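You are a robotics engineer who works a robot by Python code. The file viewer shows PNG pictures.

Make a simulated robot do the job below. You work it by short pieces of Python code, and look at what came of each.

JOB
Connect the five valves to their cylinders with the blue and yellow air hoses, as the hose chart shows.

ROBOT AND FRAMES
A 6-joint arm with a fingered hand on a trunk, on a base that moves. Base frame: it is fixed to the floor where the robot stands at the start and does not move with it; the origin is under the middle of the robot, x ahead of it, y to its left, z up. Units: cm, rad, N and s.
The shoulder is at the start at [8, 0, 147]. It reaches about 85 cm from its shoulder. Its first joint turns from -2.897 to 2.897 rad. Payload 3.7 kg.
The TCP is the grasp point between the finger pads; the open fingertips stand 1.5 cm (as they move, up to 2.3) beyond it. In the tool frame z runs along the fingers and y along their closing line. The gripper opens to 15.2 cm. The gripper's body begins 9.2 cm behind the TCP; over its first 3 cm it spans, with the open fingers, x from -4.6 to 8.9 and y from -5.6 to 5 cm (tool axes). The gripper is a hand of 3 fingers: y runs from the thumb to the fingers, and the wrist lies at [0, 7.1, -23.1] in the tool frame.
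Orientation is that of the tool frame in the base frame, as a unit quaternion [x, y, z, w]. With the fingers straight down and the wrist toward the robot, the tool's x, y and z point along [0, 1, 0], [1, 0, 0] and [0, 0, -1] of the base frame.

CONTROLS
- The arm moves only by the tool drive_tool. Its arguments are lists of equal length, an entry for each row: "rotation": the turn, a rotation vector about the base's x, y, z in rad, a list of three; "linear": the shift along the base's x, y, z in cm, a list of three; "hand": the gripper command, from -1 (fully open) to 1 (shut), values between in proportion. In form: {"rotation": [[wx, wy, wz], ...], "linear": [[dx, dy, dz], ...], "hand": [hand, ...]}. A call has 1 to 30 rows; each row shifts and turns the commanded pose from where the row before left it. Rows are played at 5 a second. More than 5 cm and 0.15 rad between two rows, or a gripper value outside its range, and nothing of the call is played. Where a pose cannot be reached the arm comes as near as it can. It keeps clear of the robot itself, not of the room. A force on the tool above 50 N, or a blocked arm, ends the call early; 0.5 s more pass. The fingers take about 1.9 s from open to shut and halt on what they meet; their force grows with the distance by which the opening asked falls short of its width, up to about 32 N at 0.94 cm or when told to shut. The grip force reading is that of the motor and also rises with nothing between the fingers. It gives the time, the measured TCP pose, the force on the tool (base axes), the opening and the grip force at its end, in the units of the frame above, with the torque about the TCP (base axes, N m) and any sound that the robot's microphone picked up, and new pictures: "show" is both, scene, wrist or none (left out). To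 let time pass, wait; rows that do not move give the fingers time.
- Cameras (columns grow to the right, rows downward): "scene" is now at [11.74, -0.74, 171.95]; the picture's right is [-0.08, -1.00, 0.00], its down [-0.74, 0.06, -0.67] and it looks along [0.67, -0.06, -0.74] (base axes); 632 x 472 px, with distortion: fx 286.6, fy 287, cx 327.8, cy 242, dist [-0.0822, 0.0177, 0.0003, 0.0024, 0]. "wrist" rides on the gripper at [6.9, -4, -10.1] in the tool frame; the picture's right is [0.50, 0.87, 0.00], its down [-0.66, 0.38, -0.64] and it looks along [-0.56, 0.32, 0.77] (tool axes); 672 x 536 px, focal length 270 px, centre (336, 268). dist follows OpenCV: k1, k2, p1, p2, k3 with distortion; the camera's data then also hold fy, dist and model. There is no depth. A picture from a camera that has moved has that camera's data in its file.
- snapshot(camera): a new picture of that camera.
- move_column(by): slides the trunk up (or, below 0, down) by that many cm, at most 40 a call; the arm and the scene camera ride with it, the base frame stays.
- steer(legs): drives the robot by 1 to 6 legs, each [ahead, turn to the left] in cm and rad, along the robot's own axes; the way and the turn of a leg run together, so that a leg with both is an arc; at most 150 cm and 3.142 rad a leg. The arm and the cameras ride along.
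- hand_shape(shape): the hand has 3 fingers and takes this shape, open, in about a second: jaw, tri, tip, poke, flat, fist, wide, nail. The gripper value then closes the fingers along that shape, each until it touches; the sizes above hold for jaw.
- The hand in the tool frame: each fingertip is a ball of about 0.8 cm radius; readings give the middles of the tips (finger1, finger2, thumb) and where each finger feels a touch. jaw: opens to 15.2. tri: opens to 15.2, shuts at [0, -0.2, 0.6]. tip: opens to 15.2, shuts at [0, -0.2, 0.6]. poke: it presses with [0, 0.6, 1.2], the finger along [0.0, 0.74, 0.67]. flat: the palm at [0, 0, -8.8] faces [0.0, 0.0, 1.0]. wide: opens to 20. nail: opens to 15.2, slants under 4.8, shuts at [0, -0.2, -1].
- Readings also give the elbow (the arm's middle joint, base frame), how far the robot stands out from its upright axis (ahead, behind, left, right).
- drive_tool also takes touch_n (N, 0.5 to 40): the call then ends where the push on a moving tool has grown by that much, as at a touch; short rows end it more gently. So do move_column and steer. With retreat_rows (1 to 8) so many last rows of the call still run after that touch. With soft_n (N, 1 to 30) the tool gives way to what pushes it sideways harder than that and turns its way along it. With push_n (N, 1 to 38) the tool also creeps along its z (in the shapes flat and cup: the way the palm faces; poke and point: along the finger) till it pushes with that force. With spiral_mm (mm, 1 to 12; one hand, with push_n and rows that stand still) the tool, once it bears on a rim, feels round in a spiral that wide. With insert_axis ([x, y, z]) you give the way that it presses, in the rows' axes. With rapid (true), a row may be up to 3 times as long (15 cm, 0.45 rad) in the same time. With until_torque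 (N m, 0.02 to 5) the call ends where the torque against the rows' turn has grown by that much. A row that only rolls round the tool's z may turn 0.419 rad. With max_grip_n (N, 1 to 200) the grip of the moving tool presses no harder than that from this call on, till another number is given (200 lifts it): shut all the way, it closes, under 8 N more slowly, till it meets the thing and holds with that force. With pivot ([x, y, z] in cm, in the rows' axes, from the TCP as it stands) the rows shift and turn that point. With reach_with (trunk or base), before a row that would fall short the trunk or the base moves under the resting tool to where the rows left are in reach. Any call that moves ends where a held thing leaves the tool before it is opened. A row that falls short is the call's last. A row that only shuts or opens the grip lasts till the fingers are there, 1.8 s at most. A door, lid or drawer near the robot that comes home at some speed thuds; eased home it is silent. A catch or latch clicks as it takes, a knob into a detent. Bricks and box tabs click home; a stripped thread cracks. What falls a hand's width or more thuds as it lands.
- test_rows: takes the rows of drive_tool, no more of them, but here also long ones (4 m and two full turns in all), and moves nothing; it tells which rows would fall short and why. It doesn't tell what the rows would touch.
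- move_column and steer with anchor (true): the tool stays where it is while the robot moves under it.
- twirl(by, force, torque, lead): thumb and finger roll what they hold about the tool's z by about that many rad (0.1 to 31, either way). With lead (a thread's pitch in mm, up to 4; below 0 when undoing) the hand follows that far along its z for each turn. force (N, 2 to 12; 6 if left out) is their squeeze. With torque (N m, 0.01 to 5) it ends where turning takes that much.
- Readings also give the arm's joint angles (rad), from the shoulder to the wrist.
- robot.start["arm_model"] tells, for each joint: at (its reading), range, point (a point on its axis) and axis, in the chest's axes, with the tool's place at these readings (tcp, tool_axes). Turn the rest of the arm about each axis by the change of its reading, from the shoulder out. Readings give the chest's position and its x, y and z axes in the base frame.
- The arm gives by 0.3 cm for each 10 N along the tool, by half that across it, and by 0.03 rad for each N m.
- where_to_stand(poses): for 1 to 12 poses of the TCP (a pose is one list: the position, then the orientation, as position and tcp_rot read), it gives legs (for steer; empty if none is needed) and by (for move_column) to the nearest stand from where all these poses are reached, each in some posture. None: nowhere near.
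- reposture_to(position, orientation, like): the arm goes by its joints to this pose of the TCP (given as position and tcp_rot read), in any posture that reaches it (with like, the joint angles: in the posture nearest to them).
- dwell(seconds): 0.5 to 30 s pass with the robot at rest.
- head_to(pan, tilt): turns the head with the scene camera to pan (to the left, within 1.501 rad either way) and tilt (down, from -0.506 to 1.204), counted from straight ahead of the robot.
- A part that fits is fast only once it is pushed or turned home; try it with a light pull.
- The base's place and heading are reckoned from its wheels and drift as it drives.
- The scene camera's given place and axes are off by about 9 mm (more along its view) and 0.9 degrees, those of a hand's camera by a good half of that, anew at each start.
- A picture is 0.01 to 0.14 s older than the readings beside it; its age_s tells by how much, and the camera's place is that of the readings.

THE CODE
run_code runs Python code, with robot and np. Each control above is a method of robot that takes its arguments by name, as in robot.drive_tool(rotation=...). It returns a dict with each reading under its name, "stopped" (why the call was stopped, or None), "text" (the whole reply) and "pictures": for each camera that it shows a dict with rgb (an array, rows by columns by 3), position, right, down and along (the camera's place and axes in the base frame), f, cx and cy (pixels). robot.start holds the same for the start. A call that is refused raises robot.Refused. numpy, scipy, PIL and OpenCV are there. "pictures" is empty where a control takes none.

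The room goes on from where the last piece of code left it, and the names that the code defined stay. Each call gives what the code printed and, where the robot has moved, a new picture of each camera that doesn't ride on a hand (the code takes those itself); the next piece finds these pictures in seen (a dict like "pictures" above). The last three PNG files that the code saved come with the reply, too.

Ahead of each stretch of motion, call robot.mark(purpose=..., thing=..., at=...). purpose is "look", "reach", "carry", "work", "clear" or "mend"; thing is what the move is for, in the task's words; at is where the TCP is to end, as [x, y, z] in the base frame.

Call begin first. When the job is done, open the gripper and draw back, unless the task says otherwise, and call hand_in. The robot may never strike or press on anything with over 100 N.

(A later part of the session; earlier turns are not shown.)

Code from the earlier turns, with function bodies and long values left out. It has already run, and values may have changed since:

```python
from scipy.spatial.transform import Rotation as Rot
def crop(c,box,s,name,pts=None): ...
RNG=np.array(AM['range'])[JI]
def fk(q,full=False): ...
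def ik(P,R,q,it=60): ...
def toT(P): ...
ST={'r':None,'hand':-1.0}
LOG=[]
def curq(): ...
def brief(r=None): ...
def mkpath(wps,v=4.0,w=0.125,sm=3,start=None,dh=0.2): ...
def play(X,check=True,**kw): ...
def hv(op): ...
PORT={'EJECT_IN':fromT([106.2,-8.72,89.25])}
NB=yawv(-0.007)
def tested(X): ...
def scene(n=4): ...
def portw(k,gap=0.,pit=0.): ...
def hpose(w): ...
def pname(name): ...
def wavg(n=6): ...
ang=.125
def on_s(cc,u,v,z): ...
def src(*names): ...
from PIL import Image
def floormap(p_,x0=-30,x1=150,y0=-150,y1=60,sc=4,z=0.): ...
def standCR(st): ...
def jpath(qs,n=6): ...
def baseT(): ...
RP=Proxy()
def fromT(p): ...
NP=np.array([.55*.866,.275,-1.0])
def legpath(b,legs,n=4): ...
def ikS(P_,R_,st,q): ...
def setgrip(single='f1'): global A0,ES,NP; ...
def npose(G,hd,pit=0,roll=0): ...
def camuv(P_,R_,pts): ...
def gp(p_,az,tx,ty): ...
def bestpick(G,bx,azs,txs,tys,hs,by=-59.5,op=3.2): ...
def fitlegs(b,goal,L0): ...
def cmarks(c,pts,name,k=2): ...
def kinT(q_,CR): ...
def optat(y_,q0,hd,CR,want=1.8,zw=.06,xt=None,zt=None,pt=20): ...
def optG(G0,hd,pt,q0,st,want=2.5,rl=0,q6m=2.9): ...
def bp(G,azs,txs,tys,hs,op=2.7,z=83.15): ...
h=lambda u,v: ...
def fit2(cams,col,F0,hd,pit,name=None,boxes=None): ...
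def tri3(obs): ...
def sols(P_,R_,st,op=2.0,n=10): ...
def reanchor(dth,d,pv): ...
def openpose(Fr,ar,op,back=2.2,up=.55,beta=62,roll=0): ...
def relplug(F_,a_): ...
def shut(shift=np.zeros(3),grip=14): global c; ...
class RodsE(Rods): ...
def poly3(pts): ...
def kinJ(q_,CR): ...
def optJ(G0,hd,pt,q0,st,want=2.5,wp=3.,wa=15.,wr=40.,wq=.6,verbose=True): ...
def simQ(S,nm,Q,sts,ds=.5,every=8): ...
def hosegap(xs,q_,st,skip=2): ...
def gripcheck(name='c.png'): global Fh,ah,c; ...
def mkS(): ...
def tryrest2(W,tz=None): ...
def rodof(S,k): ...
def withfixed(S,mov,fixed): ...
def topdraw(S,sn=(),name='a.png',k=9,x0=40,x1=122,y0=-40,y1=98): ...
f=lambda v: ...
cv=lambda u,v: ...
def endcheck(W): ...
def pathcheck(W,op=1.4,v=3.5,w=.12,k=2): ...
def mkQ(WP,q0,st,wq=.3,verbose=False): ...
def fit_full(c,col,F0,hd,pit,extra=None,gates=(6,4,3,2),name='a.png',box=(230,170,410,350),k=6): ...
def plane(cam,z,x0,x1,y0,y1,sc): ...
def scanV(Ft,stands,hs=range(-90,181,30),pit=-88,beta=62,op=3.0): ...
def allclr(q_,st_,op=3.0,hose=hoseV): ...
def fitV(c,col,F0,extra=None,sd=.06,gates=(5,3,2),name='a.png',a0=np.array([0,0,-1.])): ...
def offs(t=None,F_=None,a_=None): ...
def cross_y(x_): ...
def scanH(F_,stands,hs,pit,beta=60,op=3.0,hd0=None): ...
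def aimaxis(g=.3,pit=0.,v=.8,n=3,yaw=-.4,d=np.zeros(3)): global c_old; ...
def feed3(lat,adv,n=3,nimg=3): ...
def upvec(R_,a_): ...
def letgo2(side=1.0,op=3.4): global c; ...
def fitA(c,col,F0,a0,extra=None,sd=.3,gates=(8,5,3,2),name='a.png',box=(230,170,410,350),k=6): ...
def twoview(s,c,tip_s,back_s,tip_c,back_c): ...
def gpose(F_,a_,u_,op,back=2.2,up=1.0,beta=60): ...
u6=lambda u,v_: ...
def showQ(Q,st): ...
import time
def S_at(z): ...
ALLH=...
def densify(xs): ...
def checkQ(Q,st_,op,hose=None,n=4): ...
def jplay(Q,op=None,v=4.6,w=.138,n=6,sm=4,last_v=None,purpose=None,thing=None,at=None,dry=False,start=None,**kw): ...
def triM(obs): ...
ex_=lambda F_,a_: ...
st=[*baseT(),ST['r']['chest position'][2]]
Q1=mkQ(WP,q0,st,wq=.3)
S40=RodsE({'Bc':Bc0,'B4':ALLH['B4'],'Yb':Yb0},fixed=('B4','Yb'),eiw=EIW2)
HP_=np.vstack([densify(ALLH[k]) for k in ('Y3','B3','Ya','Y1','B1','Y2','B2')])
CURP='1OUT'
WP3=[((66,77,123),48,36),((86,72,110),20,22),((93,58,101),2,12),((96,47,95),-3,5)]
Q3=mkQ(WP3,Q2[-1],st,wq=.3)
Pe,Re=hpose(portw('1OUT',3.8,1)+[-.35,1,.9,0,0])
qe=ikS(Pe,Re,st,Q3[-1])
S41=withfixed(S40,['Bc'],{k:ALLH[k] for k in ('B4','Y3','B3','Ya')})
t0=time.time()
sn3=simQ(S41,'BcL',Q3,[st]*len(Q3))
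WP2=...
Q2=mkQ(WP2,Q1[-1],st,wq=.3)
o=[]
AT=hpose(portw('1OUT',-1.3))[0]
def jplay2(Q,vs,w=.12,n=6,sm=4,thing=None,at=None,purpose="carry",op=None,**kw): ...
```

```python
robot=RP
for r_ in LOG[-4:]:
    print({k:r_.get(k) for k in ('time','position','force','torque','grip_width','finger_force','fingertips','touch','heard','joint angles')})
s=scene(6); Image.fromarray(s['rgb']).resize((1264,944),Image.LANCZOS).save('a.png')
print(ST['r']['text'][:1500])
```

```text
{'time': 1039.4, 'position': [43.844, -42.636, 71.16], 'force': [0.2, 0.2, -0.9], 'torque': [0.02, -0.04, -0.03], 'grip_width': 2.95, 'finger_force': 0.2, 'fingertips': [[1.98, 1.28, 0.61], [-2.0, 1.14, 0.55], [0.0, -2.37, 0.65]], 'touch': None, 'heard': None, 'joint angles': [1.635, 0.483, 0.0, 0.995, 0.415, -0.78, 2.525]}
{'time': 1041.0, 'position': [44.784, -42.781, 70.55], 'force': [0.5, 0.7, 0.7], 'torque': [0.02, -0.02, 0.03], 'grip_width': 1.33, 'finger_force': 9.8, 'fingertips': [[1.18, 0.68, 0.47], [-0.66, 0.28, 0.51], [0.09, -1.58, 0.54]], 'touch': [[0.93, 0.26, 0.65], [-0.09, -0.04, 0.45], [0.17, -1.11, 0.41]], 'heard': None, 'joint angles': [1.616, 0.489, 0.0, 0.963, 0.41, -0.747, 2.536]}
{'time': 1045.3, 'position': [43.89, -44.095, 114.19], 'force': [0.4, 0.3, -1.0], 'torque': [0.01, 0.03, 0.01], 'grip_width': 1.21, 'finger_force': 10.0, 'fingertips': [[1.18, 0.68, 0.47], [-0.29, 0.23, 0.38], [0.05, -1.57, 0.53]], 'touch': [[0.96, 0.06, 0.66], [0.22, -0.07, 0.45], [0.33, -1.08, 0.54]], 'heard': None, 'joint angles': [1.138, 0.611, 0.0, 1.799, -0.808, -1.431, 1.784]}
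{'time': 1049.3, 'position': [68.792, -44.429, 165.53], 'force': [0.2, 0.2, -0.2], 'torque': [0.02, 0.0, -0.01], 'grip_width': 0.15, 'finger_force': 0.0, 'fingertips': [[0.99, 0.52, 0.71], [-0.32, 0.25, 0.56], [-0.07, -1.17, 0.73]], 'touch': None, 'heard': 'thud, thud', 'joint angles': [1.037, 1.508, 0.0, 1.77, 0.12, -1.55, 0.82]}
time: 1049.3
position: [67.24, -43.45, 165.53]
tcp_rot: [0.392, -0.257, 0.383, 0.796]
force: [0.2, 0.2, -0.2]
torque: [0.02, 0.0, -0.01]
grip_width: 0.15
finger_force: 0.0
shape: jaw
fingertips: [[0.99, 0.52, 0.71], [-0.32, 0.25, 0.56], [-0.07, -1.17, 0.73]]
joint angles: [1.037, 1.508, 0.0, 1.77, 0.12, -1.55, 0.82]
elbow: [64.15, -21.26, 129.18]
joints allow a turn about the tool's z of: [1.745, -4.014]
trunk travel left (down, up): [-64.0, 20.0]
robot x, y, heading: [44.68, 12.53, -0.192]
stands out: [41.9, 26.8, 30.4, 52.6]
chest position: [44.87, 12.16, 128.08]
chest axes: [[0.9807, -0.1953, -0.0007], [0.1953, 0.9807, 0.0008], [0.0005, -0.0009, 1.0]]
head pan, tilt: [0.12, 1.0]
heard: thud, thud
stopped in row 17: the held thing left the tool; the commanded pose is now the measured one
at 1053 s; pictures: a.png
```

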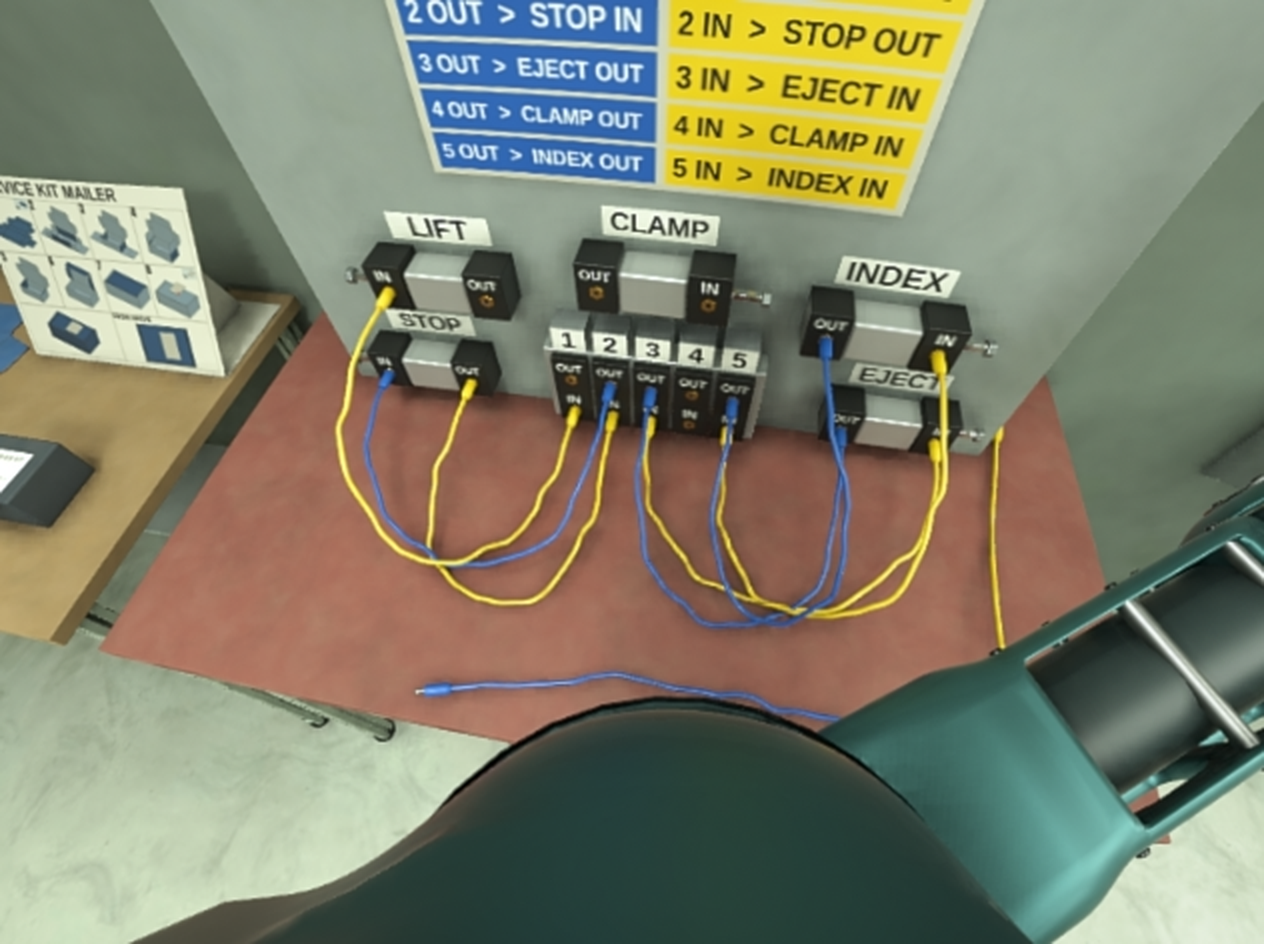

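```python
robot=RP
prev=None
for r_ in LOG:
    if not isinstance(r_,dict) or 'fingertips' not in r_: continue
    tc=r_.get('touch')
    if tc is None or sum(x is not None for x in tc)<2 or r_.get('finger_force',0)<3: 
        if prev: print('   --',r_['time'],r_.get('stopped'))
        prev=None; continue
    t=np.array(r_['fingertips']); prev=1
    print(r_['time'],r_.get('shape','')[:4],'ff',r_['finger_force'],'rad',np.hypot(t[:,0],t[:,1]).round(2),'z',t[:,2].round(2),'touch',[int(x is not None) for x in tc],'F',round(float(np.linalg.norm(r_.get('mean force',r_['force']))),1),r_.get('heard') or '')
```

```text
.35 0.42] touch [0, 1, 1] F 10.8 
524.5 jaw ff 3.7 rad [1.29 1.45 1.61] z [0.43 0.53 0.51] touch [0, 1, 1] F 0.7 
   -- 525.9 None
528.7 jaw ff 14.1 rad [1.3  1.23 1.39] z [0.29 0.41 0.4 ] touch [1, 1, 1] F 3.4 
532.1 jaw ff 9.7 rad [1.3  1.33 1.41] z [0.29 0.48 0.5 ] touch [1, 1, 1] F 0.8 
533.3 jaw ff 9.8 rad [1.3  1.33 1.41] z [0.29 0.48 0.5 ] touch [1, 1, 1] F 0.6 
534.9 jaw ff 9.7 rad [1.24 1.33 1.41] z [0.37 0.48 0.5 ] touch [1, 1, 1] F 1.5 
535.9 jaw ff 9.9 rad [1.24 1.33 1.41] z [0.37 0.48 0.5 ] touch [1, 1, 1] F 1.1 
536.8 jaw ff 13.6 rad [1.14 1.28 1.41] z [0.41 0.51 0.5 ] touch [1, 1, 1] F 4.9 
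538.3 jaw ff 13.8 rad [1.14 1.31 1.41] z [0.41 0.48 0.5 ] touch [1, 1, 1] F 2.7 
539.5 jaw ff 14.0 rad [1.14 1.24 1.41] z [0.41 0.47 0.5 ] touch [1, 1, 1] F 4.9 
541.4 jaw ff 24.7 rad [1.08 1.23 1.26] z [0.27 0.36 0.46] touch [1, 1, 1] F 18.2 snap
542.7 jaw ff 24.4 rad [1.16 1.19 1.26] z [0.38 0.44 0.46] touch [1, 1, 1] F 7.6 
   -- 545.5 None
594.4 nail ff 5.0 rad [1.73 1.57 1.7 ] z [-1.02 -1.1  -1.12] touch [1, 1, 1] F 2.4 
596.5 nail ff 5.4 rad [1.82 1.57 1.7 ] z [-0.97 -1.1  -1.12] touch [1, 1, 1] F 0.6 
598.8 nail ff 5.1 rad [1.82 1.57 1.7 ] z [-0.97 -1.1  -1.12] touch [1, 1, 1] F 0.7 
601.6 nail ff 5.2 rad [1.74 1.57 1.7 ] z [-1.   -1.1  -1.12] touch [1, 1, 1] F 0.8 
604.8 nail ff 5.1 rad [1.79 1.57 1.7 ] z [-1.09 -1.1  -1.12] touch [1, 1, 1] F 0.7 
613.8 nail ff 4.8 rad [1.76 1.57 1.7 ] z [-1.03 -1.1  -1.12] touch [1, 1, 1] F 0.8 
616.6 nail ff 4.8 rad [1.76 1.57 1.7 ] z [-1.03 -1.1  -1.12] touch [1, 1, 1] F 1.7 
619.0 nail ff 5.1 rad [1.76 1.57 1.7 ] z [-1.03 -1.1  -1.12] touch [1, 1, 1] F 0.6 
   -- 621.6 stopped in leg 1: the held thing left the tool; the commanded pose is now the measured one
642.9 nail ff 4.7 rad [1.85 1.86 1.82] z [-0.95 -0.96 -0.98] touch [1, 1, 1] F 6.1 
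644.0 nail ff 11.1 rad [1.38 1.51 1.76] z [-1.18 -1.06 -1.1 ] touch [1, 1, 1] F 1.9 
646.7 nail ff 8.1 rad [1.51 1.66 1.66] z [-1.07 -1.03 -1.08] touch [1, 1, 1] F 0.8 
652.8 nail ff 7.8 rad [1.51 1.5  1.57] z [-1.07 -1.15 -1.17] touch [1, 1, 1] F 0.3 
658.2 nail ff 7.3 rad [1.6  1.54 1.57] z [-1.2  -1.27 -1.17] touch [1, 1, 1] F 0.2 
663.1 nail ff 7.2 rad [1.6  1.54 1.57] z [-1.2  -1.27 -1.17] touch [1, 1, 1] F 0.6 
666.7 nail ff 8.2 rad [1.6  1.48 1.57] z [-1.2  -1.23 -1.17] touch [1, 1, 1] F 0.9 
673.1 nail ff 7.7 rad [1.5  1.48 1.57] z [-1.11 -1.23 -1.17] touch [1, 1, 1] F 1.4 
678.2 nail ff 7.6 rad [1.5  1.48 1.57] z [-1.11 -1.23 -1.17] touch [1, 1, 1] F 1.0 
680.6 nail ff 7.2 rad [1.41 1.44 1.57] z [-1.1  -1.09 -1.17] touch [1, 1, 1] F 1.2 
682.0 nail ff 7.9 rad [1.41 1.44 1.57] z [-1.1  -1.09 -1.17] touch [1, 1, 1] F 0.9 
684.6 nail ff 7.7 rad [1.41 1.39 1.58] z [-1.22 -1.04 -1.09] touch [1, 1, 1] F 0.9 
686.9 nail ff 7.5 rad [1.46 1.36 1.71] z [-1.08 -1.22 -1.1 ] touch [1, 1, 1] F 0.5 
688.7 nail ff 8.1 rad [1.46 1.36 1.58] z [-1.08 -1.22 -1.04] touch [1, 1, 1] F 0.6 
694.6 nail ff 7.9 rad [1.52 1.36 1.58] z [-1.24 -1.22 -1.04] touch [1, 1, 1] F 1.7 
   -- 696.4 None
736.3 nail ff 4.9 rad [1.72 1.65 1.67] z [-1.24 -0.95 -1.11] touch [1, 1, 1] F 3.9 
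737.0 nail ff 10.4 rad [1.72 1.43 1.55] z [-1.24 -1.06 -1.11] touch [1, 1, 1] F 3.1 
739.2 nail ff 9.9 rad [1.71 1.43 1.46] z [-1.03 -1.06 -1.2 ] touch [1, 1, 1] F 0.9 
743.5 nail ff 10.4 rad [1.84 1.43 1.59] z [-1.21 -1.06 -1.12] touch [1, 1, 1] F 0.4 
752.5 nail ff 10.4 rad [1.8  1.44 1.59] z [-1.12 -1.14 -1.12] touch [1, 1, 1] F 0.7 
755.0 nail ff 10.1 rad [1.8  1.36 1.59] z [-1.12 -1.08 -1.12] touch [1, 1, 1] F 0.8 
757.3 nail ff 10.2 rad [1.72 1.36 1.48] z [-1.14 -1.08 -1.1 ] touch [1, 1, 1] F 1.1 
760.0 nail ff 9.5 rad [1.72 1.36 1.48] z [-1.14 -1.08 -1.1 ] touch [1, 1, 1] F 0.7 
761.8 nail ff 9.4 rad [1.72 1.36 1.48] z [-1.14 -1.08 -1.1 ] touch [1, 1, 1] F 0.9 
764.3 nail ff 10.3 rad [1.72 1.36 1.48] z [-1.14 -1.08 -1.1 ] touch [1, 1, 1] F 0.7 
766.0 nail ff 10.3 rad [1.72 1.36 1.48] z [-1.14 -1.08 -1.1 ] touch [1, 1, 1] F 0.4 
   -- 767.8 None
793.4 nail ff 5.1 rad [1.81 1.52 1.66] z [-1.14 -1.14 -1.11] touch [1, 1, 1] F 4.6 
794.3 nail ff 10.5 rad [1.75 1.24 1.45] z [-1.15 -1.25 -1.04] touch [1, 1, 1] F 3.2 
796.4 nail ff 10.3 rad [1.72 1.15 1.45] z [-0.92 -1.11 -1.04] touch [1, 1, 1] F 0.8 
798.4 nail ff 9.5 rad [1.72 1.15 1.45] z [-0.92 -1.11 -1.11] touch [1, 1, 1] F 0.2 
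802.5 nail ff 10.1 rad [1.72 1.15 1.45] z [-0.92 -1.11 -1.11] touch [1, 1, 1] F 1.5 
811.3 nail ff 10.0 rad [1.72 1.15 1.45] z [-0.92 -1.11 -1.11] touch [1, 1, 1] F 0.8 
813.8 nail ff 10.0 rad [1.72 1.15 1.45] z [-0.92 -1.11 -1.11] touch [1, 1, 1] F 0.9 
816.3 nail ff 10.6 rad [1.75 1.15 1.45] z [-1.13 -1.11 -1.11] touch [1, 1, 1] F 0.6 
818.8 nail ff 10.1 rad [1.75 1.17 1.45] z [-1.13 -1.17 -1.11] touch [1, 1, 1] F 0.6 
821.0 nail ff 10.4 rad [1.84 1.17 1.45] z [-1.17 -1.17 -1.11] touch [1, 1, 1] F 0.4 
823.6 nail ff 10.1 rad [1.84 1.17 1.45] z [-1.17 -1.17 -1.11] touch [1, 1, 1] F 0.5 
825.7 nail ff 9.8 rad [1.84 1.17 1.45] z [-1.17 -1.17 -1.11] touch [1, 1, 1] F 0.5 
   -- 827.4 None
865.8 jaw ff 9.7 rad [0.8  1.42 1.49] z [0.47 0.68 0.66] touch [1, 1, 1] F 0.2 
870.9 jaw ff 14.3 rad [0.7  1.42 1.41] z [0.48 0.52 0.48] touch [1, 1, 1] F 0.5 
874.0 jaw ff 14.1 rad [0.77 1.42 1.44] z [0.46 0.52 0.55] touch [1, 1, 1] F 1.0 
877.9 jaw ff 14.0 rad [0.77 1.42 1.44] z [0.46 0.52 0.55] touch [1, 1, 1] F 1.2 
893.0 jaw ff 14.7 rad [0.67 1.42 1.44] z [0.45 0.52 0.55] touch [1, 1, 1] F 1.2 
894.1 jaw ff 13.7 rad [0.67 1.42 1.44] z [0.45 0.52 0.55] touch [1, 1, 1] F 0.6 
898.2 jaw ff 13.9 rad [0.67 1.42 1.44] z [0.45 0.52 0.55] touch [1, 1, 1] F 0.8 
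903.9 jaw ff 14.0 rad [0.67 1.42 1.44] z [0.45 0.52 0.55] touch [1, 1, 1] F 0.7 
913.5 jaw ff 13.5 rad [0.58 1.42 1.44] z [0.53 0.52 0.55] touch [1, 1, 1] F 0.4 
919.4 jaw ff 9.6 rad [0.37 1.42 1.4 ] z [0.25 0.52 0.58] touch [1, 1, 1] F 1.1 
922.2 jaw ff 9.8 rad [0.37 1.42 1.53] z [0.25 0.52 0.51] touch [1, 1, 1] F 0.6 
923.7 jaw ff 13.9 rad [0.17 1.28 1.53] z [0.14 0.5  0.51] touch [1, 1, 1] F 3.7 
   -- 926.4 stopped in row 9: the held thing left the tool; the commanded pose is now the measured one
951.1 jaw ff 9.4 rad [1.14 0.94 1.71] z [0.66 0.66 0.53] touch [1, 1, 1] F 0.2 
953.4 jaw ff 9.8 rad [1.14 0.81 1.71] z [0.66 0.44 0.53] touch [1, 1, 1] F 0.5 
958.8 jaw ff 10.5 rad [1.14 0.82 1.71] z [0.66 0.53 0.53] touch [1, 1, 1] F 1.1 
963.1 jaw ff 9.9 rad [1.14 0.85 1.71] z [0.66 0.64 0.53] touch [1, 1, 1] F 1.4 
967.2 jaw ff 9.8 rad [1.14 0.85 1.62] z [0.66 0.64 0.57] touch [1, 1, 1] F 1.2 
974.6 jaw ff 9.9 rad [1.14 0.85 1.62] z [0.66 0.64 0.57] touch [1, 1, 1] F 0.5 
980.2 jaw ff 10.2 rad [1.14 0.81 1.62] z [0.66 0.52 0.57] touch [1, 1, 1] F 1.2 
984.5 jaw ff 9.4 rad [1.14 0.81 1.62] z [0.66 0.52 0.57] touch [1, 1, 1] F 0.9 
989.0 jaw ff 9.8 rad [1.14 0.81 1.62] z [0.66 0.52 0.57] touch [1, 1, 1] F 0.4 
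990.4 jaw ff 10.2 rad [1.14 0.81 1.62] z [0.66 0.52 0.57] touch [1, 1, 1] F 1.5 
992.4 jaw ff 24.3 rad [1.2  0.74 1.53] z [0.47 0.41 0.52] touch [1, 1, 1] F 15.1 snap
993.7 jaw ff 24.2 rad [1.2  0.65 1.55] z [0.47 0.49 0.64] touch [1, 1, 1] F 7.6 
   -- 996.6 None
1008.8 jaw ff 10.3 rad [1.29 1.15 1.45] z [0.58 0.61 0.55] touch [1, 1, 1] F 0.2 
1012.9 jaw ff 14.0 rad [1.29 1.15 1.45] z [0.58 0.61 0.55] touch [1, 1, 1] F 0.9 
1016.8 jaw ff 14.2 rad [1.29 1.15 1.45] z [0.58 0.61 0.55] touch [1, 1, 1] F 0.1 
1017.9 jaw ff 13.7 rad [1.29 1.15 1.45] z [0.58 0.61 0.55] touch [1, 1, 1] F 0.8 
1019.2 jaw ff 14.1 rad [1.29 1.2  1.32] z [0.58 0.46 0.51] touch [1, 1, 1] F 7.9 
1020.9 jaw ff 13.6 rad [1.29 1.18 1.32] z [0.58 0.55 0.51] touch [1, 1, 1] F 3.6 
1023.2 jaw ff 24.4 rad [1.15 1.02 1.32] z [0.56 0.51 0.51] touch [1, 1, 1] F 16.4 snap
1024.9 jaw ff 24.1 rad [1.2  1.03 1.32] z [0.5  0.59 0.51] touch [1, 1, 1] F 6.9 
   -- 1027.5 None
1041.0 jaw ff 9.8 rad [1.36 0.72 1.58] z [0.47 0.51 0.54] touch [1, 1, 1] F 0.3 
1045.3 jaw ff 10.0 rad [1.36 0.37 1.57] z [0.47 0.38 0.53] touch [1, 1, 1] F 1.1 
   -- 1049.3 stopped in row 17: the held thing left the tool; the commanded pose is now the measured one
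at 1053 s; pictures: none, as the robot has not moved
```

```python
robot=RP
robot=RP
for r_ in LOG:
    if isinstance(r_,dict) and 616<r_.get('time',0)<700 and 'joint angles' in r_:
        q_=np.array(r_['joint angles']); ca=np.array(r_['chest axes']); 
        print(r_['time'],r_['shape'],'P',toT(np.array(r_['position'])).round(0),'chest',toT(np.array(r_['chest position'])).round(0),'hd',np.round(r_['robot x, y, heading'][2],2),'q',q_[[0,1,3,4,5,6]],'w',r_['grip_width'],'head',r_['head pan, tilt'])
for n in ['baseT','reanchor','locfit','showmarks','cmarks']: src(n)
```

```text
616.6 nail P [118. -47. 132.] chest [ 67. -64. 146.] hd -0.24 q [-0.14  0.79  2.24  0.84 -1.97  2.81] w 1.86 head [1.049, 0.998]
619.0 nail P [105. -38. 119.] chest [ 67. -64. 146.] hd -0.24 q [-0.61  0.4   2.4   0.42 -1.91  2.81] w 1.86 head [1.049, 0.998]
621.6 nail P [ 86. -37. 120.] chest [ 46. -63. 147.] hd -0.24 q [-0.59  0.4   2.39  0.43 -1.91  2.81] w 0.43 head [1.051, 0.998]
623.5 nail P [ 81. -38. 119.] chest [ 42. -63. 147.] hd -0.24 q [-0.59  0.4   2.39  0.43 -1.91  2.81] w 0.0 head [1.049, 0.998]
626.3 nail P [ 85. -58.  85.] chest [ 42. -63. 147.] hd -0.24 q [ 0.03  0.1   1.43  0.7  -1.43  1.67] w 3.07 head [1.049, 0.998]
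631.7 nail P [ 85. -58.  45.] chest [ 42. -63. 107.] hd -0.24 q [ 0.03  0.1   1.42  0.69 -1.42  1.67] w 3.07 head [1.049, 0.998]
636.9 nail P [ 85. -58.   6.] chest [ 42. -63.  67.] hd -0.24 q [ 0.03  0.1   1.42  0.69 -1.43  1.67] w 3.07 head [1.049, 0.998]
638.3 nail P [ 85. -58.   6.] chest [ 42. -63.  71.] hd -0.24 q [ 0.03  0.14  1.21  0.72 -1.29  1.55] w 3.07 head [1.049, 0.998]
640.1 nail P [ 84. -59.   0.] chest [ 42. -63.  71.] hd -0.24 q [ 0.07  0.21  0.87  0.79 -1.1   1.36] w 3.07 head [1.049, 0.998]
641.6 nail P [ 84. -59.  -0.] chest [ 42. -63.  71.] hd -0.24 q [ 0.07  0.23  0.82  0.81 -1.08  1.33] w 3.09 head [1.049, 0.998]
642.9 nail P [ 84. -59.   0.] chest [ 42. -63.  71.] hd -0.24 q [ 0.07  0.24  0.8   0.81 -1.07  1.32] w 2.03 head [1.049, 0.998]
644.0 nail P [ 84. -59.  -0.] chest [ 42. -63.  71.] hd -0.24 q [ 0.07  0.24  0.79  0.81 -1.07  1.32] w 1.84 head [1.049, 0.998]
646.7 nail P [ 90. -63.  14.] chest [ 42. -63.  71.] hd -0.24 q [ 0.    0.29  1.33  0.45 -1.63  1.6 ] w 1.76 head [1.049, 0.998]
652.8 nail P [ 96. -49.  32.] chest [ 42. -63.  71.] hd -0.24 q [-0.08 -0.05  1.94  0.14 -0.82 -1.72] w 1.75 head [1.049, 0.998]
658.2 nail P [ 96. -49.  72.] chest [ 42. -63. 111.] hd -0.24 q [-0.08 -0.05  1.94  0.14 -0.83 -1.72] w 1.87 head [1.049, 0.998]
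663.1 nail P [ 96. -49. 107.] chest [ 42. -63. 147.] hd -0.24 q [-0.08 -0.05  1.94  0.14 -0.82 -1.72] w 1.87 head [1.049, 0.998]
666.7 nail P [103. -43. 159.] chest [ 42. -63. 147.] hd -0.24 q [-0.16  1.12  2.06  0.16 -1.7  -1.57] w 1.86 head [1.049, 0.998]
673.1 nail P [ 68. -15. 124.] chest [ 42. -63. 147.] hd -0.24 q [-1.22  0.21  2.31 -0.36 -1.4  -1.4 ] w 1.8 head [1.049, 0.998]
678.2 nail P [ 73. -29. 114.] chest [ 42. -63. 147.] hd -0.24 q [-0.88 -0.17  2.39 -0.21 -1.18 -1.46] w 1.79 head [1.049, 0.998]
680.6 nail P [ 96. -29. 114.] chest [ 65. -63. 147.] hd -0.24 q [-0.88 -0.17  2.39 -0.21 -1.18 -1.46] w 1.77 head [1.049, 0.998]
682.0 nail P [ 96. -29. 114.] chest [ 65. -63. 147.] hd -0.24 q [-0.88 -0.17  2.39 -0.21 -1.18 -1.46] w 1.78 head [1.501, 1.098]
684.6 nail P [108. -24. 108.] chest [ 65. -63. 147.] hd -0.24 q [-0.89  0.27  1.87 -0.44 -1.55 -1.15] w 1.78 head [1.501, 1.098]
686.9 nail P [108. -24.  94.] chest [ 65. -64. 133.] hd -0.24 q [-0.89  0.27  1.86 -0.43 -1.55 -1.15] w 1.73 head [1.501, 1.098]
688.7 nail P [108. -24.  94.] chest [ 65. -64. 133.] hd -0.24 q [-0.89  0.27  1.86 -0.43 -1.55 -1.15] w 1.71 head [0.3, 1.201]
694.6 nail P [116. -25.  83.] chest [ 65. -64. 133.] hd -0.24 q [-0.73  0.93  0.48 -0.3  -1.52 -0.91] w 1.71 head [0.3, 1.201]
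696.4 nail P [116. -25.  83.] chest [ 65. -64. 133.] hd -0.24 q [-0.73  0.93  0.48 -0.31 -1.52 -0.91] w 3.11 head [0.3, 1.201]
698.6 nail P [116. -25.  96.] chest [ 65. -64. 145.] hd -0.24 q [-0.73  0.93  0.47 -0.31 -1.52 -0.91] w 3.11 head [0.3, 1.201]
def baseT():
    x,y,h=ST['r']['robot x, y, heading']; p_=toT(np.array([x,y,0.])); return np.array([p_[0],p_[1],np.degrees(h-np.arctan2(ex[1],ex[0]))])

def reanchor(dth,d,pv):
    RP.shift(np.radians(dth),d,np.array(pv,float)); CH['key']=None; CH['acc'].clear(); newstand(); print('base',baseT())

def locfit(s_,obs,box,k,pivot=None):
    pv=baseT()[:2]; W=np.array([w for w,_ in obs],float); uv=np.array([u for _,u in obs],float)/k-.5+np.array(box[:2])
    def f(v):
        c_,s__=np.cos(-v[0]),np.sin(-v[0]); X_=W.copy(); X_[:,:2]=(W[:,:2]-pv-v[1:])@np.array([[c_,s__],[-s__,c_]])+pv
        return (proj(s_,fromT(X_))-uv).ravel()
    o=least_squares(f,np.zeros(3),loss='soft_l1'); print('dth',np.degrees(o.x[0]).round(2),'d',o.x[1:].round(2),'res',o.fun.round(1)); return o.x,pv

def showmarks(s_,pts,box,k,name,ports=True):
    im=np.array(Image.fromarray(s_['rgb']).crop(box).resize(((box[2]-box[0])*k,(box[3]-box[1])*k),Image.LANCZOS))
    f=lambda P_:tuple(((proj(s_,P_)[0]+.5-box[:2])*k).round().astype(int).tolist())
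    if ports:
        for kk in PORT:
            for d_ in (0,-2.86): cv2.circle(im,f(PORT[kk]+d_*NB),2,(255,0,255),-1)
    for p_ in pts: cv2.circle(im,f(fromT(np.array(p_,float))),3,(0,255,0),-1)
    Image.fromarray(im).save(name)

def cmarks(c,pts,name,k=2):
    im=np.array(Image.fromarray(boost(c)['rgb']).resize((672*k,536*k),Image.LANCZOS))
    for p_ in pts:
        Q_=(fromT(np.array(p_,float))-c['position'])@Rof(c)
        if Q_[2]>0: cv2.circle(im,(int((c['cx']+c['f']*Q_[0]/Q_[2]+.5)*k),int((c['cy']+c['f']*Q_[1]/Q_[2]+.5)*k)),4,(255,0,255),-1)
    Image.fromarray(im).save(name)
at 1053 s; pictures: none, as the robot has not moved
```

```python
robot=RP
st=[*baseT(),ST['r']['chest position'][2]]; q0=curq()
ALLH.pop('Bc',None); HALL=np.vstack([densify(x_) for x_ in ALLH.values()])
for qt in ([.3,.45,2.35,.5,-1.9,1.4],[.3,.35,2.3,.4,-1.8,1.4],[.2,.5,2.25,.3,-1.9,1.4],[.2,.3,2.35,.3,-1.7,1.4]):
    CR=standCR(st); P_,R_=fk(np.array(qt)); print(toT(CR[0]+CR[1]@P_).round(0),'tool z',toT(CR[1]@R_[:,2]).round(2)); checkQ([q0,qt],st,3.,n=8)
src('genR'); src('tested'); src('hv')
```

```text
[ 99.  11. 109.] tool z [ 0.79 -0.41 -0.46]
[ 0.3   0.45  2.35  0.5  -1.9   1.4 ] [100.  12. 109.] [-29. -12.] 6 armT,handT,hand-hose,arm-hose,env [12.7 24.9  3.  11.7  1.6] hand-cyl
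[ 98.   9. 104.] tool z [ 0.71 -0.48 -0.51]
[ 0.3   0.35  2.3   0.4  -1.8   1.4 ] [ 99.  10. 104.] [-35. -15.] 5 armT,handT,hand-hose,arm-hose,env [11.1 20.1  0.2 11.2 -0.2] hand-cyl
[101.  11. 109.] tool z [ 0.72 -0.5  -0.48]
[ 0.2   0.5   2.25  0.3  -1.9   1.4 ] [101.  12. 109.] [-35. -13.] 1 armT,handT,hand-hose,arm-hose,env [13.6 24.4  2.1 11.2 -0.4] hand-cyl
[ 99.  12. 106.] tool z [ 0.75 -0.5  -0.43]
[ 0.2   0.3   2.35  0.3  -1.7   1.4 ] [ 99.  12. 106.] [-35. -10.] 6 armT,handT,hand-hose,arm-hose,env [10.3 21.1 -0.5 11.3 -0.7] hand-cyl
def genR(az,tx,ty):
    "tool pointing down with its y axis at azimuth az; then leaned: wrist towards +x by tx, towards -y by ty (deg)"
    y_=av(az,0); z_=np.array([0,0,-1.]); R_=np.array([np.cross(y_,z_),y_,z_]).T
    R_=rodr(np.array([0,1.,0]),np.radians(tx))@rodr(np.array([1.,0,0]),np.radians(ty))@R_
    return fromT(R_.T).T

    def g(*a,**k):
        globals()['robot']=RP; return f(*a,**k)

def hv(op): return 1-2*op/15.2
at 1053 s; pictures: none, as the robot has not moved
```

```python
robot=RP
for qt in ([.95,.25,2.25,.4,-1.8,1.4],[1.05,.3,2.2,.5,-1.85,1.4],[1.0,.2,2.2,.5,-1.8,1.4]):
    CR=standCR(st); P_,R_=fk(np.array(qt)); print(toT(CR[0]+CR[1]@P_).round(0),'tool z',toT(CR[1]@R_[:,2]).round(2)); checkQ([q0,qt],st,3.,n=8)
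print(legpath(baseT(),[[-22,0],[0,-1.61],[52,0]]).round(0))
```

```text
[ 79. -15.  98.] tool z [ 0.22 -0.75 -0.63]
[ 0.95  0.25  2.25  0.4  -1.8   1.4 ] [ 80. -15.  98.] [-74. -23.] 1 armT,handT,hand-hose,arm-hose,env [ 9.7 13.6  8.1 12.8  9.7] arm-table
[ 78. -17.  98.] tool z [ 0.22 -0.71 -0.67]
[ 1.05  0.3   2.2   0.5  -1.85  1.4 ] [ 78. -17.  98.] [-74. -26.] 3 armT,handT,hand-hose,arm-hose,env [10.4 13.5 10.7 13.2 10.4] arm-table
[ 78. -14.  94.] tool z [ 0.24 -0.66 -0.71]
[ 1.   0.2  2.2  0.5 -1.8  1.4] [ 79. -14.  94.] [-71. -30.] 3 armT,handT,hand-hose,arm-hose,env [ 9.2  9.5  6.8 13.   9.2] arm-table
[[ 37.  21.   2.]
 [ 31.  21.   2.]
 [ 26.  21.   2.]
 [ 20.  21.   2.]
 [ 20.  21. -21.]
 [ 20.  21. -44.]
 [ 20.  21. -67.]
 [ 20.  21. -90.]
 [ 20.   8. -90.]
 [ 20.  -5. -90.]
 [ 20. -18. -90.]
 [ 20. -31. -90.]]
at 1053 s; pictures: none, as the robot has not moved
```

```python
robot=RP
qt=np.array([1.05,.4,2.2,.5,-1.85,1.4]); ST['hand']=1.
r=jplay2([q0,qt],[4.8],w=.14,n=8,purpose="mend",thing="the fallen blue hose",at=fromT([85,-50,2.]))
c=wavg(2); Image.fromarray(c['rgb']).resize((1008,804),Image.LANCZOS).save('b.png')
```

```text
rows 17
t 1060.1 stop None P [72.501, -37.781, 102.49] F [-1.1, -0.81, 0.4] w 0.03 ff 13.6 q [1.054, 0.407, 0.0, 2.199, 0.503, -1.855, 1.407] chest z 128.09
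   fingertips [[0.58, 0.44, 0.62], [-0.46, 0.32, 0.54], [0.04, -0.75, 0.59]]
   joints allow a turn about the tool's z of [1.571, -0.175]
at 1060 s; pictures: scene, b.png
```

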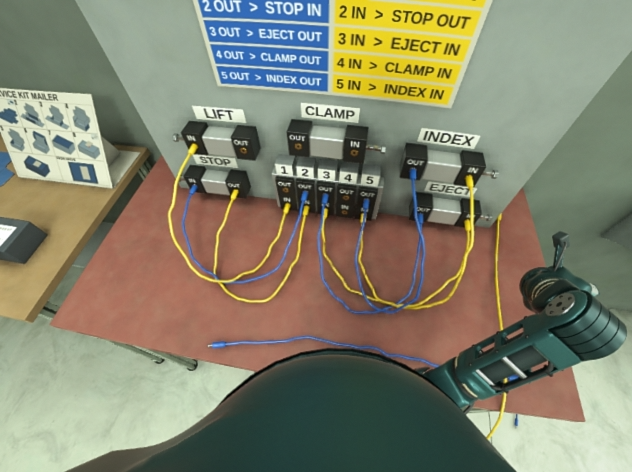

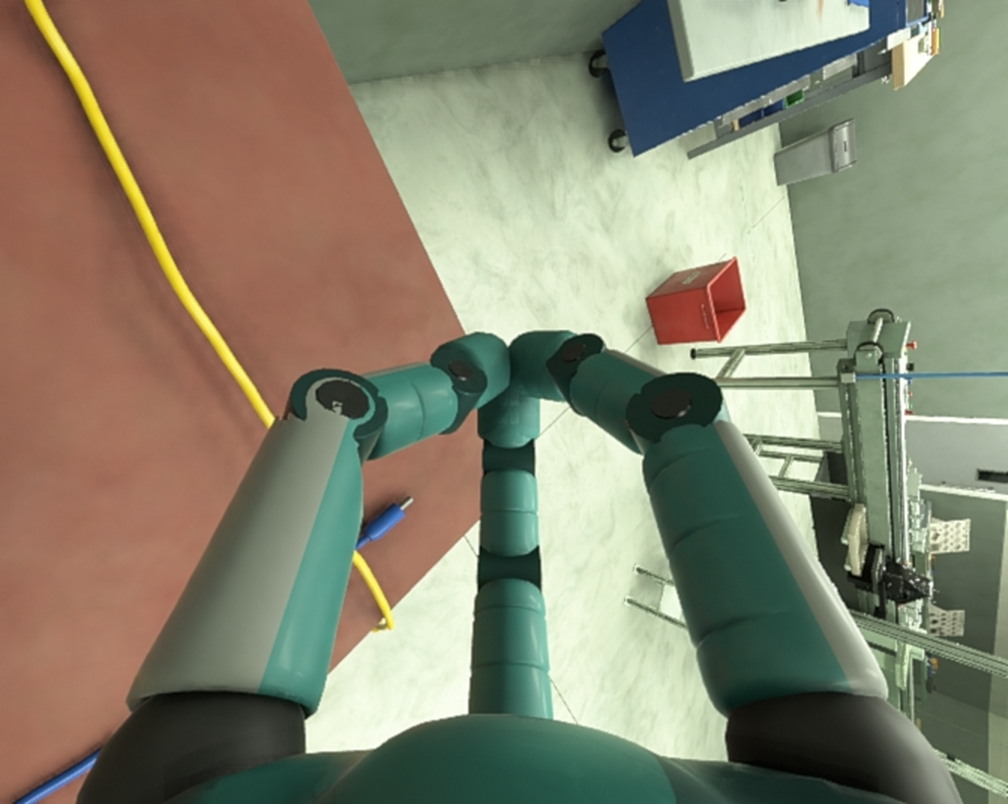

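```python
robot=RP
s=scene(8); crop(s,(490,400,560,450),14,'a.png'); print(on_s(s,516,421,.65),on_s(s,516,427,.65),on_s(s,516.5,414,.65))
Image.fromarray(floormap(c,x0=-40,x1=150,y0=-220,y1=20,sc=4)).save('b.png')
```

```text
[ 65.3  -65.81   0.65] [ 62.79 -65.41   0.65] [ 68.31 -66.54   0.65]
at 1060 s; pictures: a.png, b.png
```

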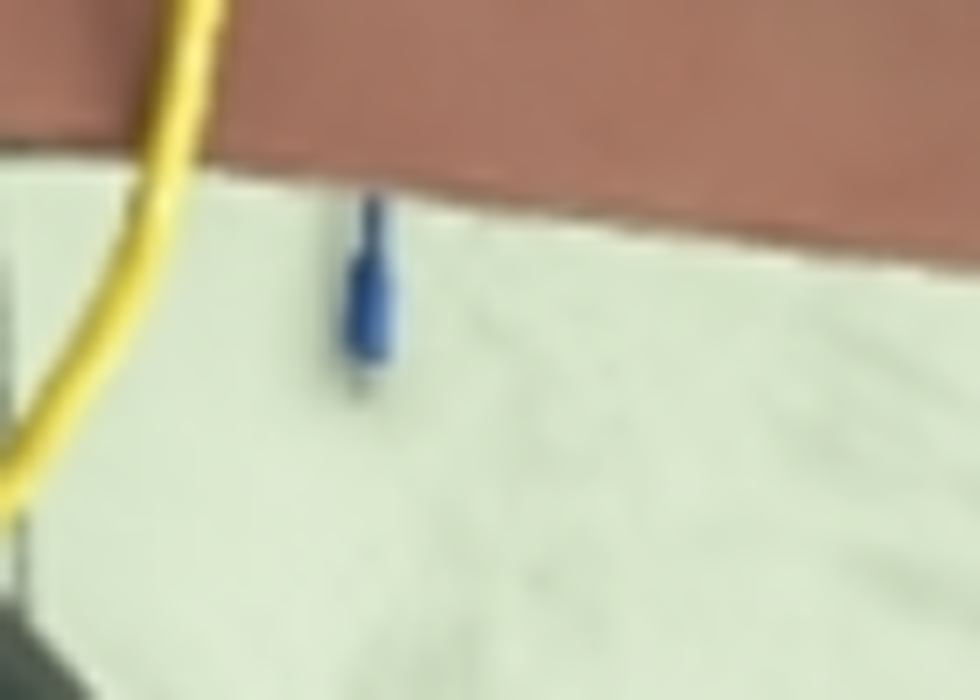

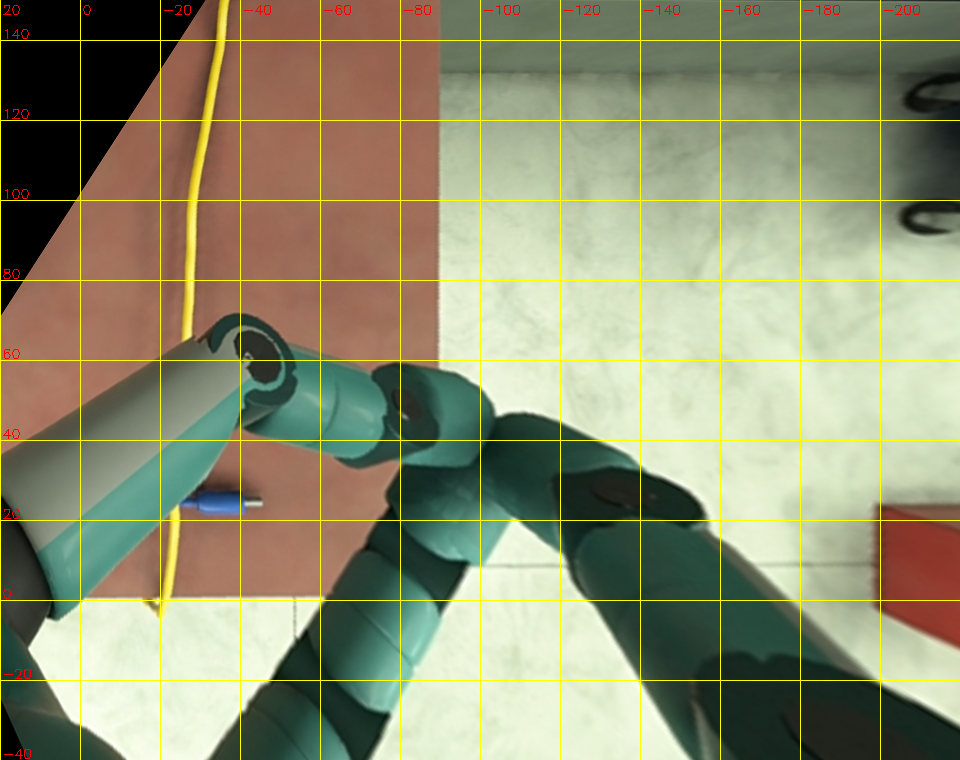

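```python
robot=RP
print(A0,NP,ES)
Gf=np.array([64.6,-65.7,.65])
def solN(P_,R_,st_,seeds=(-2.6,-1.2,0,1.2,2.6)):
    CR=standCR(st_); d=CR[1].T@(P_-CR[0]); out=[]
    for q6 in seeds:
        q_,e=ik(d,CR[1].T@R_,np.array([-np.arctan2(d[1],d[0]-8),.3,1.2,0,-1.2,q6]))
        if e<.02 and q_[1]>-.33 and q_[4]>-2 and .45<q_[2]<2.56 and abs(q_[5])<3 and not any(np.abs(q_-o).max()<.05 for o in out): out.append(q_)
    return out
for single in ('f1','thumb'):
    setgrip(single)
    for by in (-45,-55):
        for h in (66,72):
            P_,R_=npose(Gf,170); print(single,by,h,[q_.round(2) for q_ in solN(P_,R_,(21,by,-90,h))])
for single in ('f1','thumb'):
    setgrip(single); print(single,'lay')
    for ro in (-120,-90,-60,-30,0,30,60,90,120):
        P_,R_=npose(np.array([55,63,71.]),205,-55,ro); 
        for q_ in solN(P_,R_,st): print('  ',ro,q_.round(2),'tool z',toT(R_[:,2]).round(2),allclr(q_,st,3.2)[:2])
```

```text
[-0.5   0.87  0.  ] [ 0.48  0.28 -1.  ] [0.87 0.5  0.  ]
f1 -45 66 [array([-1.2 ,  0.42,  0.74,  0.69, -0.73,  1.99])]
f1 -45 72 []
f1 -55 66 [array([-1.45,  0.31,  0.93,  0.5 , -0.66,  2.36])]
f1 -55 72 []
thumb -45 66 []
thumb -45 72 []
thumb -55 66 []
thumb -55 72 []
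f1 lay
   -30 [-1.79 -0.03  1.   -2.34 -0.99 -0.81] tool z [ 0.43  0.75 -0.5 ] (np.float64(8.9), np.float64(1.7))
   0 [-1.96  0.26  0.72 -1.77 -1.31 -1.38] tool z [ 0.74  0.35 -0.57] (np.float64(14.1), np.float64(4.1))
thumb lay
   -60 [-0.99  0.06  0.75  1.96 -1.33 -0.23] tool z [ 0.01  0.96 -0.29] (np.float64(-1.5), np.float64(-5.0))
   -30 [-1.48 -0.18  1.32  2.44 -0.3  -0.34] tool z [ 0.43  0.75 -0.5 ] (np.float64(5.6), np.float64(1.6))
   -30 [-1.48 -0.18  1.32 -0.71  0.3   2.8 ] tool z [ 0.43  0.75 -0.5 ] (np.float64(5.6), np.float64(1.6))
   0 [-1.83 -0.    1.31 -1.16 -0.63 -2.89] tool z [ 0.74  0.35 -0.57] (np.float64(10.1), np.float64(2.3))
   30 [-1.89  0.44  0.69 -1.09 -1.1  -2.78] tool z [ 0.85 -0.15 -0.5 ] (np.float64(15.9), np.float64(3.0))
at 1060 s; pictures: none, as the robot has not moved
```

```python
robot=RP
print(RNG)
for r_ in LOG:
    if isinstance(r_,dict) and (736<r_.get('time',0)<772 or 793<r_.get('time',0)<834 or 640<r_.get('time',0)<697) and 'joint angles' in r_:
        q_=np.array(r_['joint angles']); R_=Rot.from_quat(r_['tcp_rot']).as_matrix()
        print(r_['time'],'P',toT(np.array(r_['position'])).round(0),'z',toT(R_[:,2]).round(2),'f1:',ang(toT(R_@np.array([-.5,.866,0]))).round(0),'th:',ang(toT(R_@np.array([-1.,0,0]))).round(0),'q',q_[[0,1,3,4,5,6]],'w',r_['grip_width'])
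```

```text
[[-2.86  2.86]
 [-1.15  2.16]
 [ 0.03  2.57]
 [-2.86  2.86]
 [-2.01  0.96]
 [-3.    3.  ]]
640.1 P [ 84. -59.   0.] z [-0.  0. -1.] f1: [-134.    0.] th: [166.   0.] q [ 0.07  0.21  0.87  0.79 -1.1   1.36] w 3.07
641.6 P [ 84. -59.  -0.] z [-0.  0. -1.] f1: [-134.    0.] th: [166.   0.] q [ 0.07  0.23  0.82  0.81 -1.08  1.33] w 3.09
642.9 P [ 84. -59.   0.] z [ 0. -0. -1.] f1: [-134.   -0.] th: [166.  -0.] q [ 0.07  0.24  0.8   0.81 -1.07  1.32] w 2.03
644.0 P [ 84. -59.  -0.] z [ 0.  0. -1.] f1: [-134.   -0.] th: [166.   0.] q [ 0.07  0.24  0.79  0.81 -1.07  1.32] w 1.84
646.7 P [ 90. -63.  14.] z [-0.01 -0.24 -0.97] f1: [-122.   12.] th: [179.   1.] q [ 0.    0.29  1.33  0.45 -1.63  1.6 ] w 1.76
652.8 P [ 96. -49.  32.] z [ 0.55  0.76 -0.36] f1: [121.  45.] th: [10. 62.] q [-0.08 -0.05  1.94  0.14 -0.82 -1.72] w 1.75
658.2 P [ 96. -49.  72.] z [ 0.55  0.75 -0.36] f1: [121.  45.] th: [10. 62.] q [-0.08 -0.05  1.94  0.14 -0.83 -1.72] w 1.87
663.1 P [ 96. -49. 107.] z [ 0.55  0.75 -0.36] f1: [121.  45.] th: [10. 62.] q [-0.08 -0.05  1.94  0.14 -0.82 -1.72] w 1.87
666.7 P [103. -43. 159.] z [ 0.53  0.84 -0.07] f1: [145.  33.] th: [18. 85.] q [-0.16  1.12  2.06  0.16 -1.7  -1.57] w 1.86
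673.1 P [ 68. -15. 124.] z [ 0.01  0.94 -0.34] f1: [162.  40.] th: [55. 66.] q [-1.22  0.21  2.31 -0.36 -1.4  -1.4 ] w 1.8
678.2 P [ 73. -29. 114.] z [ 0.13  0.9  -0.42] f1: [148.  41.] th: [47. 60.] q [-0.88 -0.17  2.39 -0.21 -1.18 -1.46] w 1.79
680.6 P [ 96. -29. 114.] z [ 0.13  0.9  -0.43] f1: [148.  41.] th: [47. 60.] q [-0.88 -0.17  2.39 -0.21 -1.18 -1.46] w 1.77
682.0 P [ 96. -29. 114.] z [ 0.13  0.9  -0.43] f1: [148.  41.] th: [47. 60.] q [-0.88 -0.17  2.39 -0.21 -1.18 -1.46] w 1.78
684.6 P [108. -24. 108.] z [ 0.31  0.69 -0.65] f1: [105.  42.] th: [22. 40.] q [-0.89  0.27  1.87 -0.44 -1.55 -1.15] w 1.78
686.9 P [108. -24.  94.] z [ 0.31  0.7  -0.65] f1: [105.  42.] th: [22. 40.] q [-0.89  0.27  1.86 -0.43 -1.55 -1.15] w 1.73
688.7 P [108. -24.  94.] z [ 0.31  0.7  -0.65] f1: [105.  42.] th: [22. 40.] q [-0.89  0.27  1.86 -0.43 -1.55 -1.15] w 1.71
694.6 P [116. -25.  83.] z [ 0.04  0.38 -0.92] f1: [66. 22.] th: [6. 5.] q [-0.73  0.93  0.48 -0.3  -1.52 -0.91] w 1.71
696.4 P [116. -25.  83.] z [ 0.05  0.38 -0.92] f1: [66. 22.] th: [6. 5.] q [-0.73  0.93  0.48 -0.31 -1.52 -0.91] w 3.11
736.3 P [120.  -3.  82.] z [-0.07  0.02 -1.  ] f1: [-91.  -1.] th: [-150.    3.] q [-1.28  0.83  0.52  0.71 -0.93  2.03] w 1.96
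737.0 P [120.  -3.  82.] z [-0.07  0.02 -1.  ] f1: [-91.  -1.] th: [-150.    3.] q [-1.28  0.83  0.52  0.71 -0.93  2.03] w 1.86
739.2 P [120.  -3.  94.] z [-0.07  0.03 -1.  ] f1: [-91.  -1.] th: [-150.    3.] q [-1.28  0.82  0.52  0.71 -0.93  2.03] w 1.76
743.5 P [119. -29.  97.] z [ 0.03 -0.15 -0.99] f1: [-119.    7.] th: [-178.   -1.] q [-1.25  0.    2.    0.17 -1.48  2.81] w 1.77
752.5 P [119. -29.  97.] z [ 0.03 -0.15 -0.99] f1: [-119.    7.] th: [-178.   -1.] q [-0.62  0.91  0.49  0.49 -1.11  1.99] w 1.7
755.0 P [104. -26.  96.] z [-0.21 -0.05 -0.98] f1: [-147.   12.] th: [152.  10.] q [-0.81  0.47  1.29  0.3  -1.26  2.89] w 1.7
757.3 P [ 81. -26.  96.] z [-0.21 -0.05 -0.98] f1: [-147.   12.] th: [152.  10.] q [-0.81  0.47  1.29  0.3  -1.26  2.89] w 1.75
760.0 P [ 54. -25.  96.] z [-0.21 -0.05 -0.98] f1: [-147.   12.] th: [152.  10.] q [-0.81  0.47  1.29  0.3  -1.26  2.89] w 1.74
761.8 P [ 52. -18.  94.] z [-0.11  0.19 -0.98] f1: [-148.   -1.] th: [153.  10.] q [-0.9   0.42  1.23  0.35 -0.89  2.9 ] w 1.75
764.3 P [ 52. -18.  79.] z [-0.1   0.19 -0.98] f1: [-148.   -1.] th: [153.  10.] q [-0.9   0.43  1.23  0.35 -0.89  2.9 ] w 1.73
766.0 P [ 51. -17.  76.] z [ 0.18  0.41 -0.89] f1: [-151.  -22.] th: [153.   2.] q [-1.01  0.22  1.28  0.27 -0.35  2.88] w 1.74
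767.8 P [ 51. -17.  76.] z [ 0.18  0.41 -0.9 ] f1: [-151.  -22.] th: [153.   2.] q [-1.01  0.22  1.28  0.27 -0.36  2.88] w 3.18
771.4 P [ 51. -17.  90.] z [ 0.18  0.41 -0.9 ] f1: [-151.  -22.] th: [153.   2.] q [-1.01  0.22  1.28  0.26 -0.36  2.89] w 3.18
793.4 P [121.  -4.  82.] z [-0.06  0.01 -1.  ] f1: [-86.  -1.] th: [-146.    2.] q [-1.26  0.79  0.62  0.69 -1.04  2.  ] w 1.92
794.3 P [121.  -4.  82.] z [-0.06  0.01 -1.  ] f1: [-86.  -1.] th: [-146.    2.] q [-1.26  0.79  0.62  0.69 -1.03  2.  ] w 1.68
796.4 P [121.  -4.  95.] z [-0.06  0.01 -1.  ] f1: [-86.  -1.] th: [-146.    3.] q [-1.26  0.78  0.63  0.69 -1.04  2.01] w 1.4
798.4 P [121.  -4.  95.] z [-0.06  0.01 -1.  ] f1: [-86.  -1.] th: [-146.    3.] q [-1.26  0.78  0.63  0.69 -1.04  2.01] w 1.4
802.5 P [120. -28.  97.] z [ 0.03 -0.16 -0.99] f1: [-118.    7.] th: [-178.   -2.] q [-1.25  0.01  2.    0.16 -1.49  2.79] w 1.4
811.3 P [120. -28.  97.] z [ 0.03 -0.15 -0.99] f1: [-118.    7.] th: [-178.   -1.] q [-0.62  0.89  0.53  0.48 -1.13  2.  ] w 1.39
813.8 P [104. -25.  96.] z [-0.22 -0.03 -0.98] f1: [-145.   11.] th: [153.  11.] q [-0.81  0.44  1.34  0.32 -1.27  2.9 ] w 1.4
816.3 P [ 79. -25.  96.] z [-0.22 -0.03 -0.97] f1: [-146.   11.] th: [153.  11.] q [-0.81  0.44  1.33  0.32 -1.27  2.89] w 1.41
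818.8 P [ 75. -10.  97.] z [-0.31  0.05 -0.95] f1: [-143.   13.] th: [155.  18.] q [-1.    0.89  0.5   0.46 -0.83  2.9 ] w 1.41
821.0 P [ 53. -10.  97.] z [-0.31  0.06 -0.95] f1: [-143.   13.] th: [155.  18.] q [-1.    0.89  0.5   0.45 -0.83  2.9 ] w 1.41
823.6 P [ 53. -10.  83.] z [-0.31  0.06 -0.95] f1: [-143.   13.] th: [155.  18.] q [-1.    0.89  0.49  0.46 -0.83  2.9 ] w 1.4
825.7 P [51. -6. 77.] z [ 0.05  0.29 -0.96] f1: [-142.  -13.] th: [159.   4.] q [-1.17  0.7   0.56  0.26 -0.28  2.92] w 1.4
827.4 P [51. -6. 77.] z [ 0.05  0.29 -0.96] f1: [-142.  -13.] th: [159.   4.] q [-1.17  0.71  0.55  0.27 -0.27  2.91] w 3.25
832.9 P [51. -6. 89.] z [ 0.05  0.29 -0.96] f1: [-142.  -13.] th: [159.   4.] q [-1.17  0.7   0.55  0.27 -0.28  2.91] w 3.25
at 1060 s; pictures: none, as the robot has not moved
```

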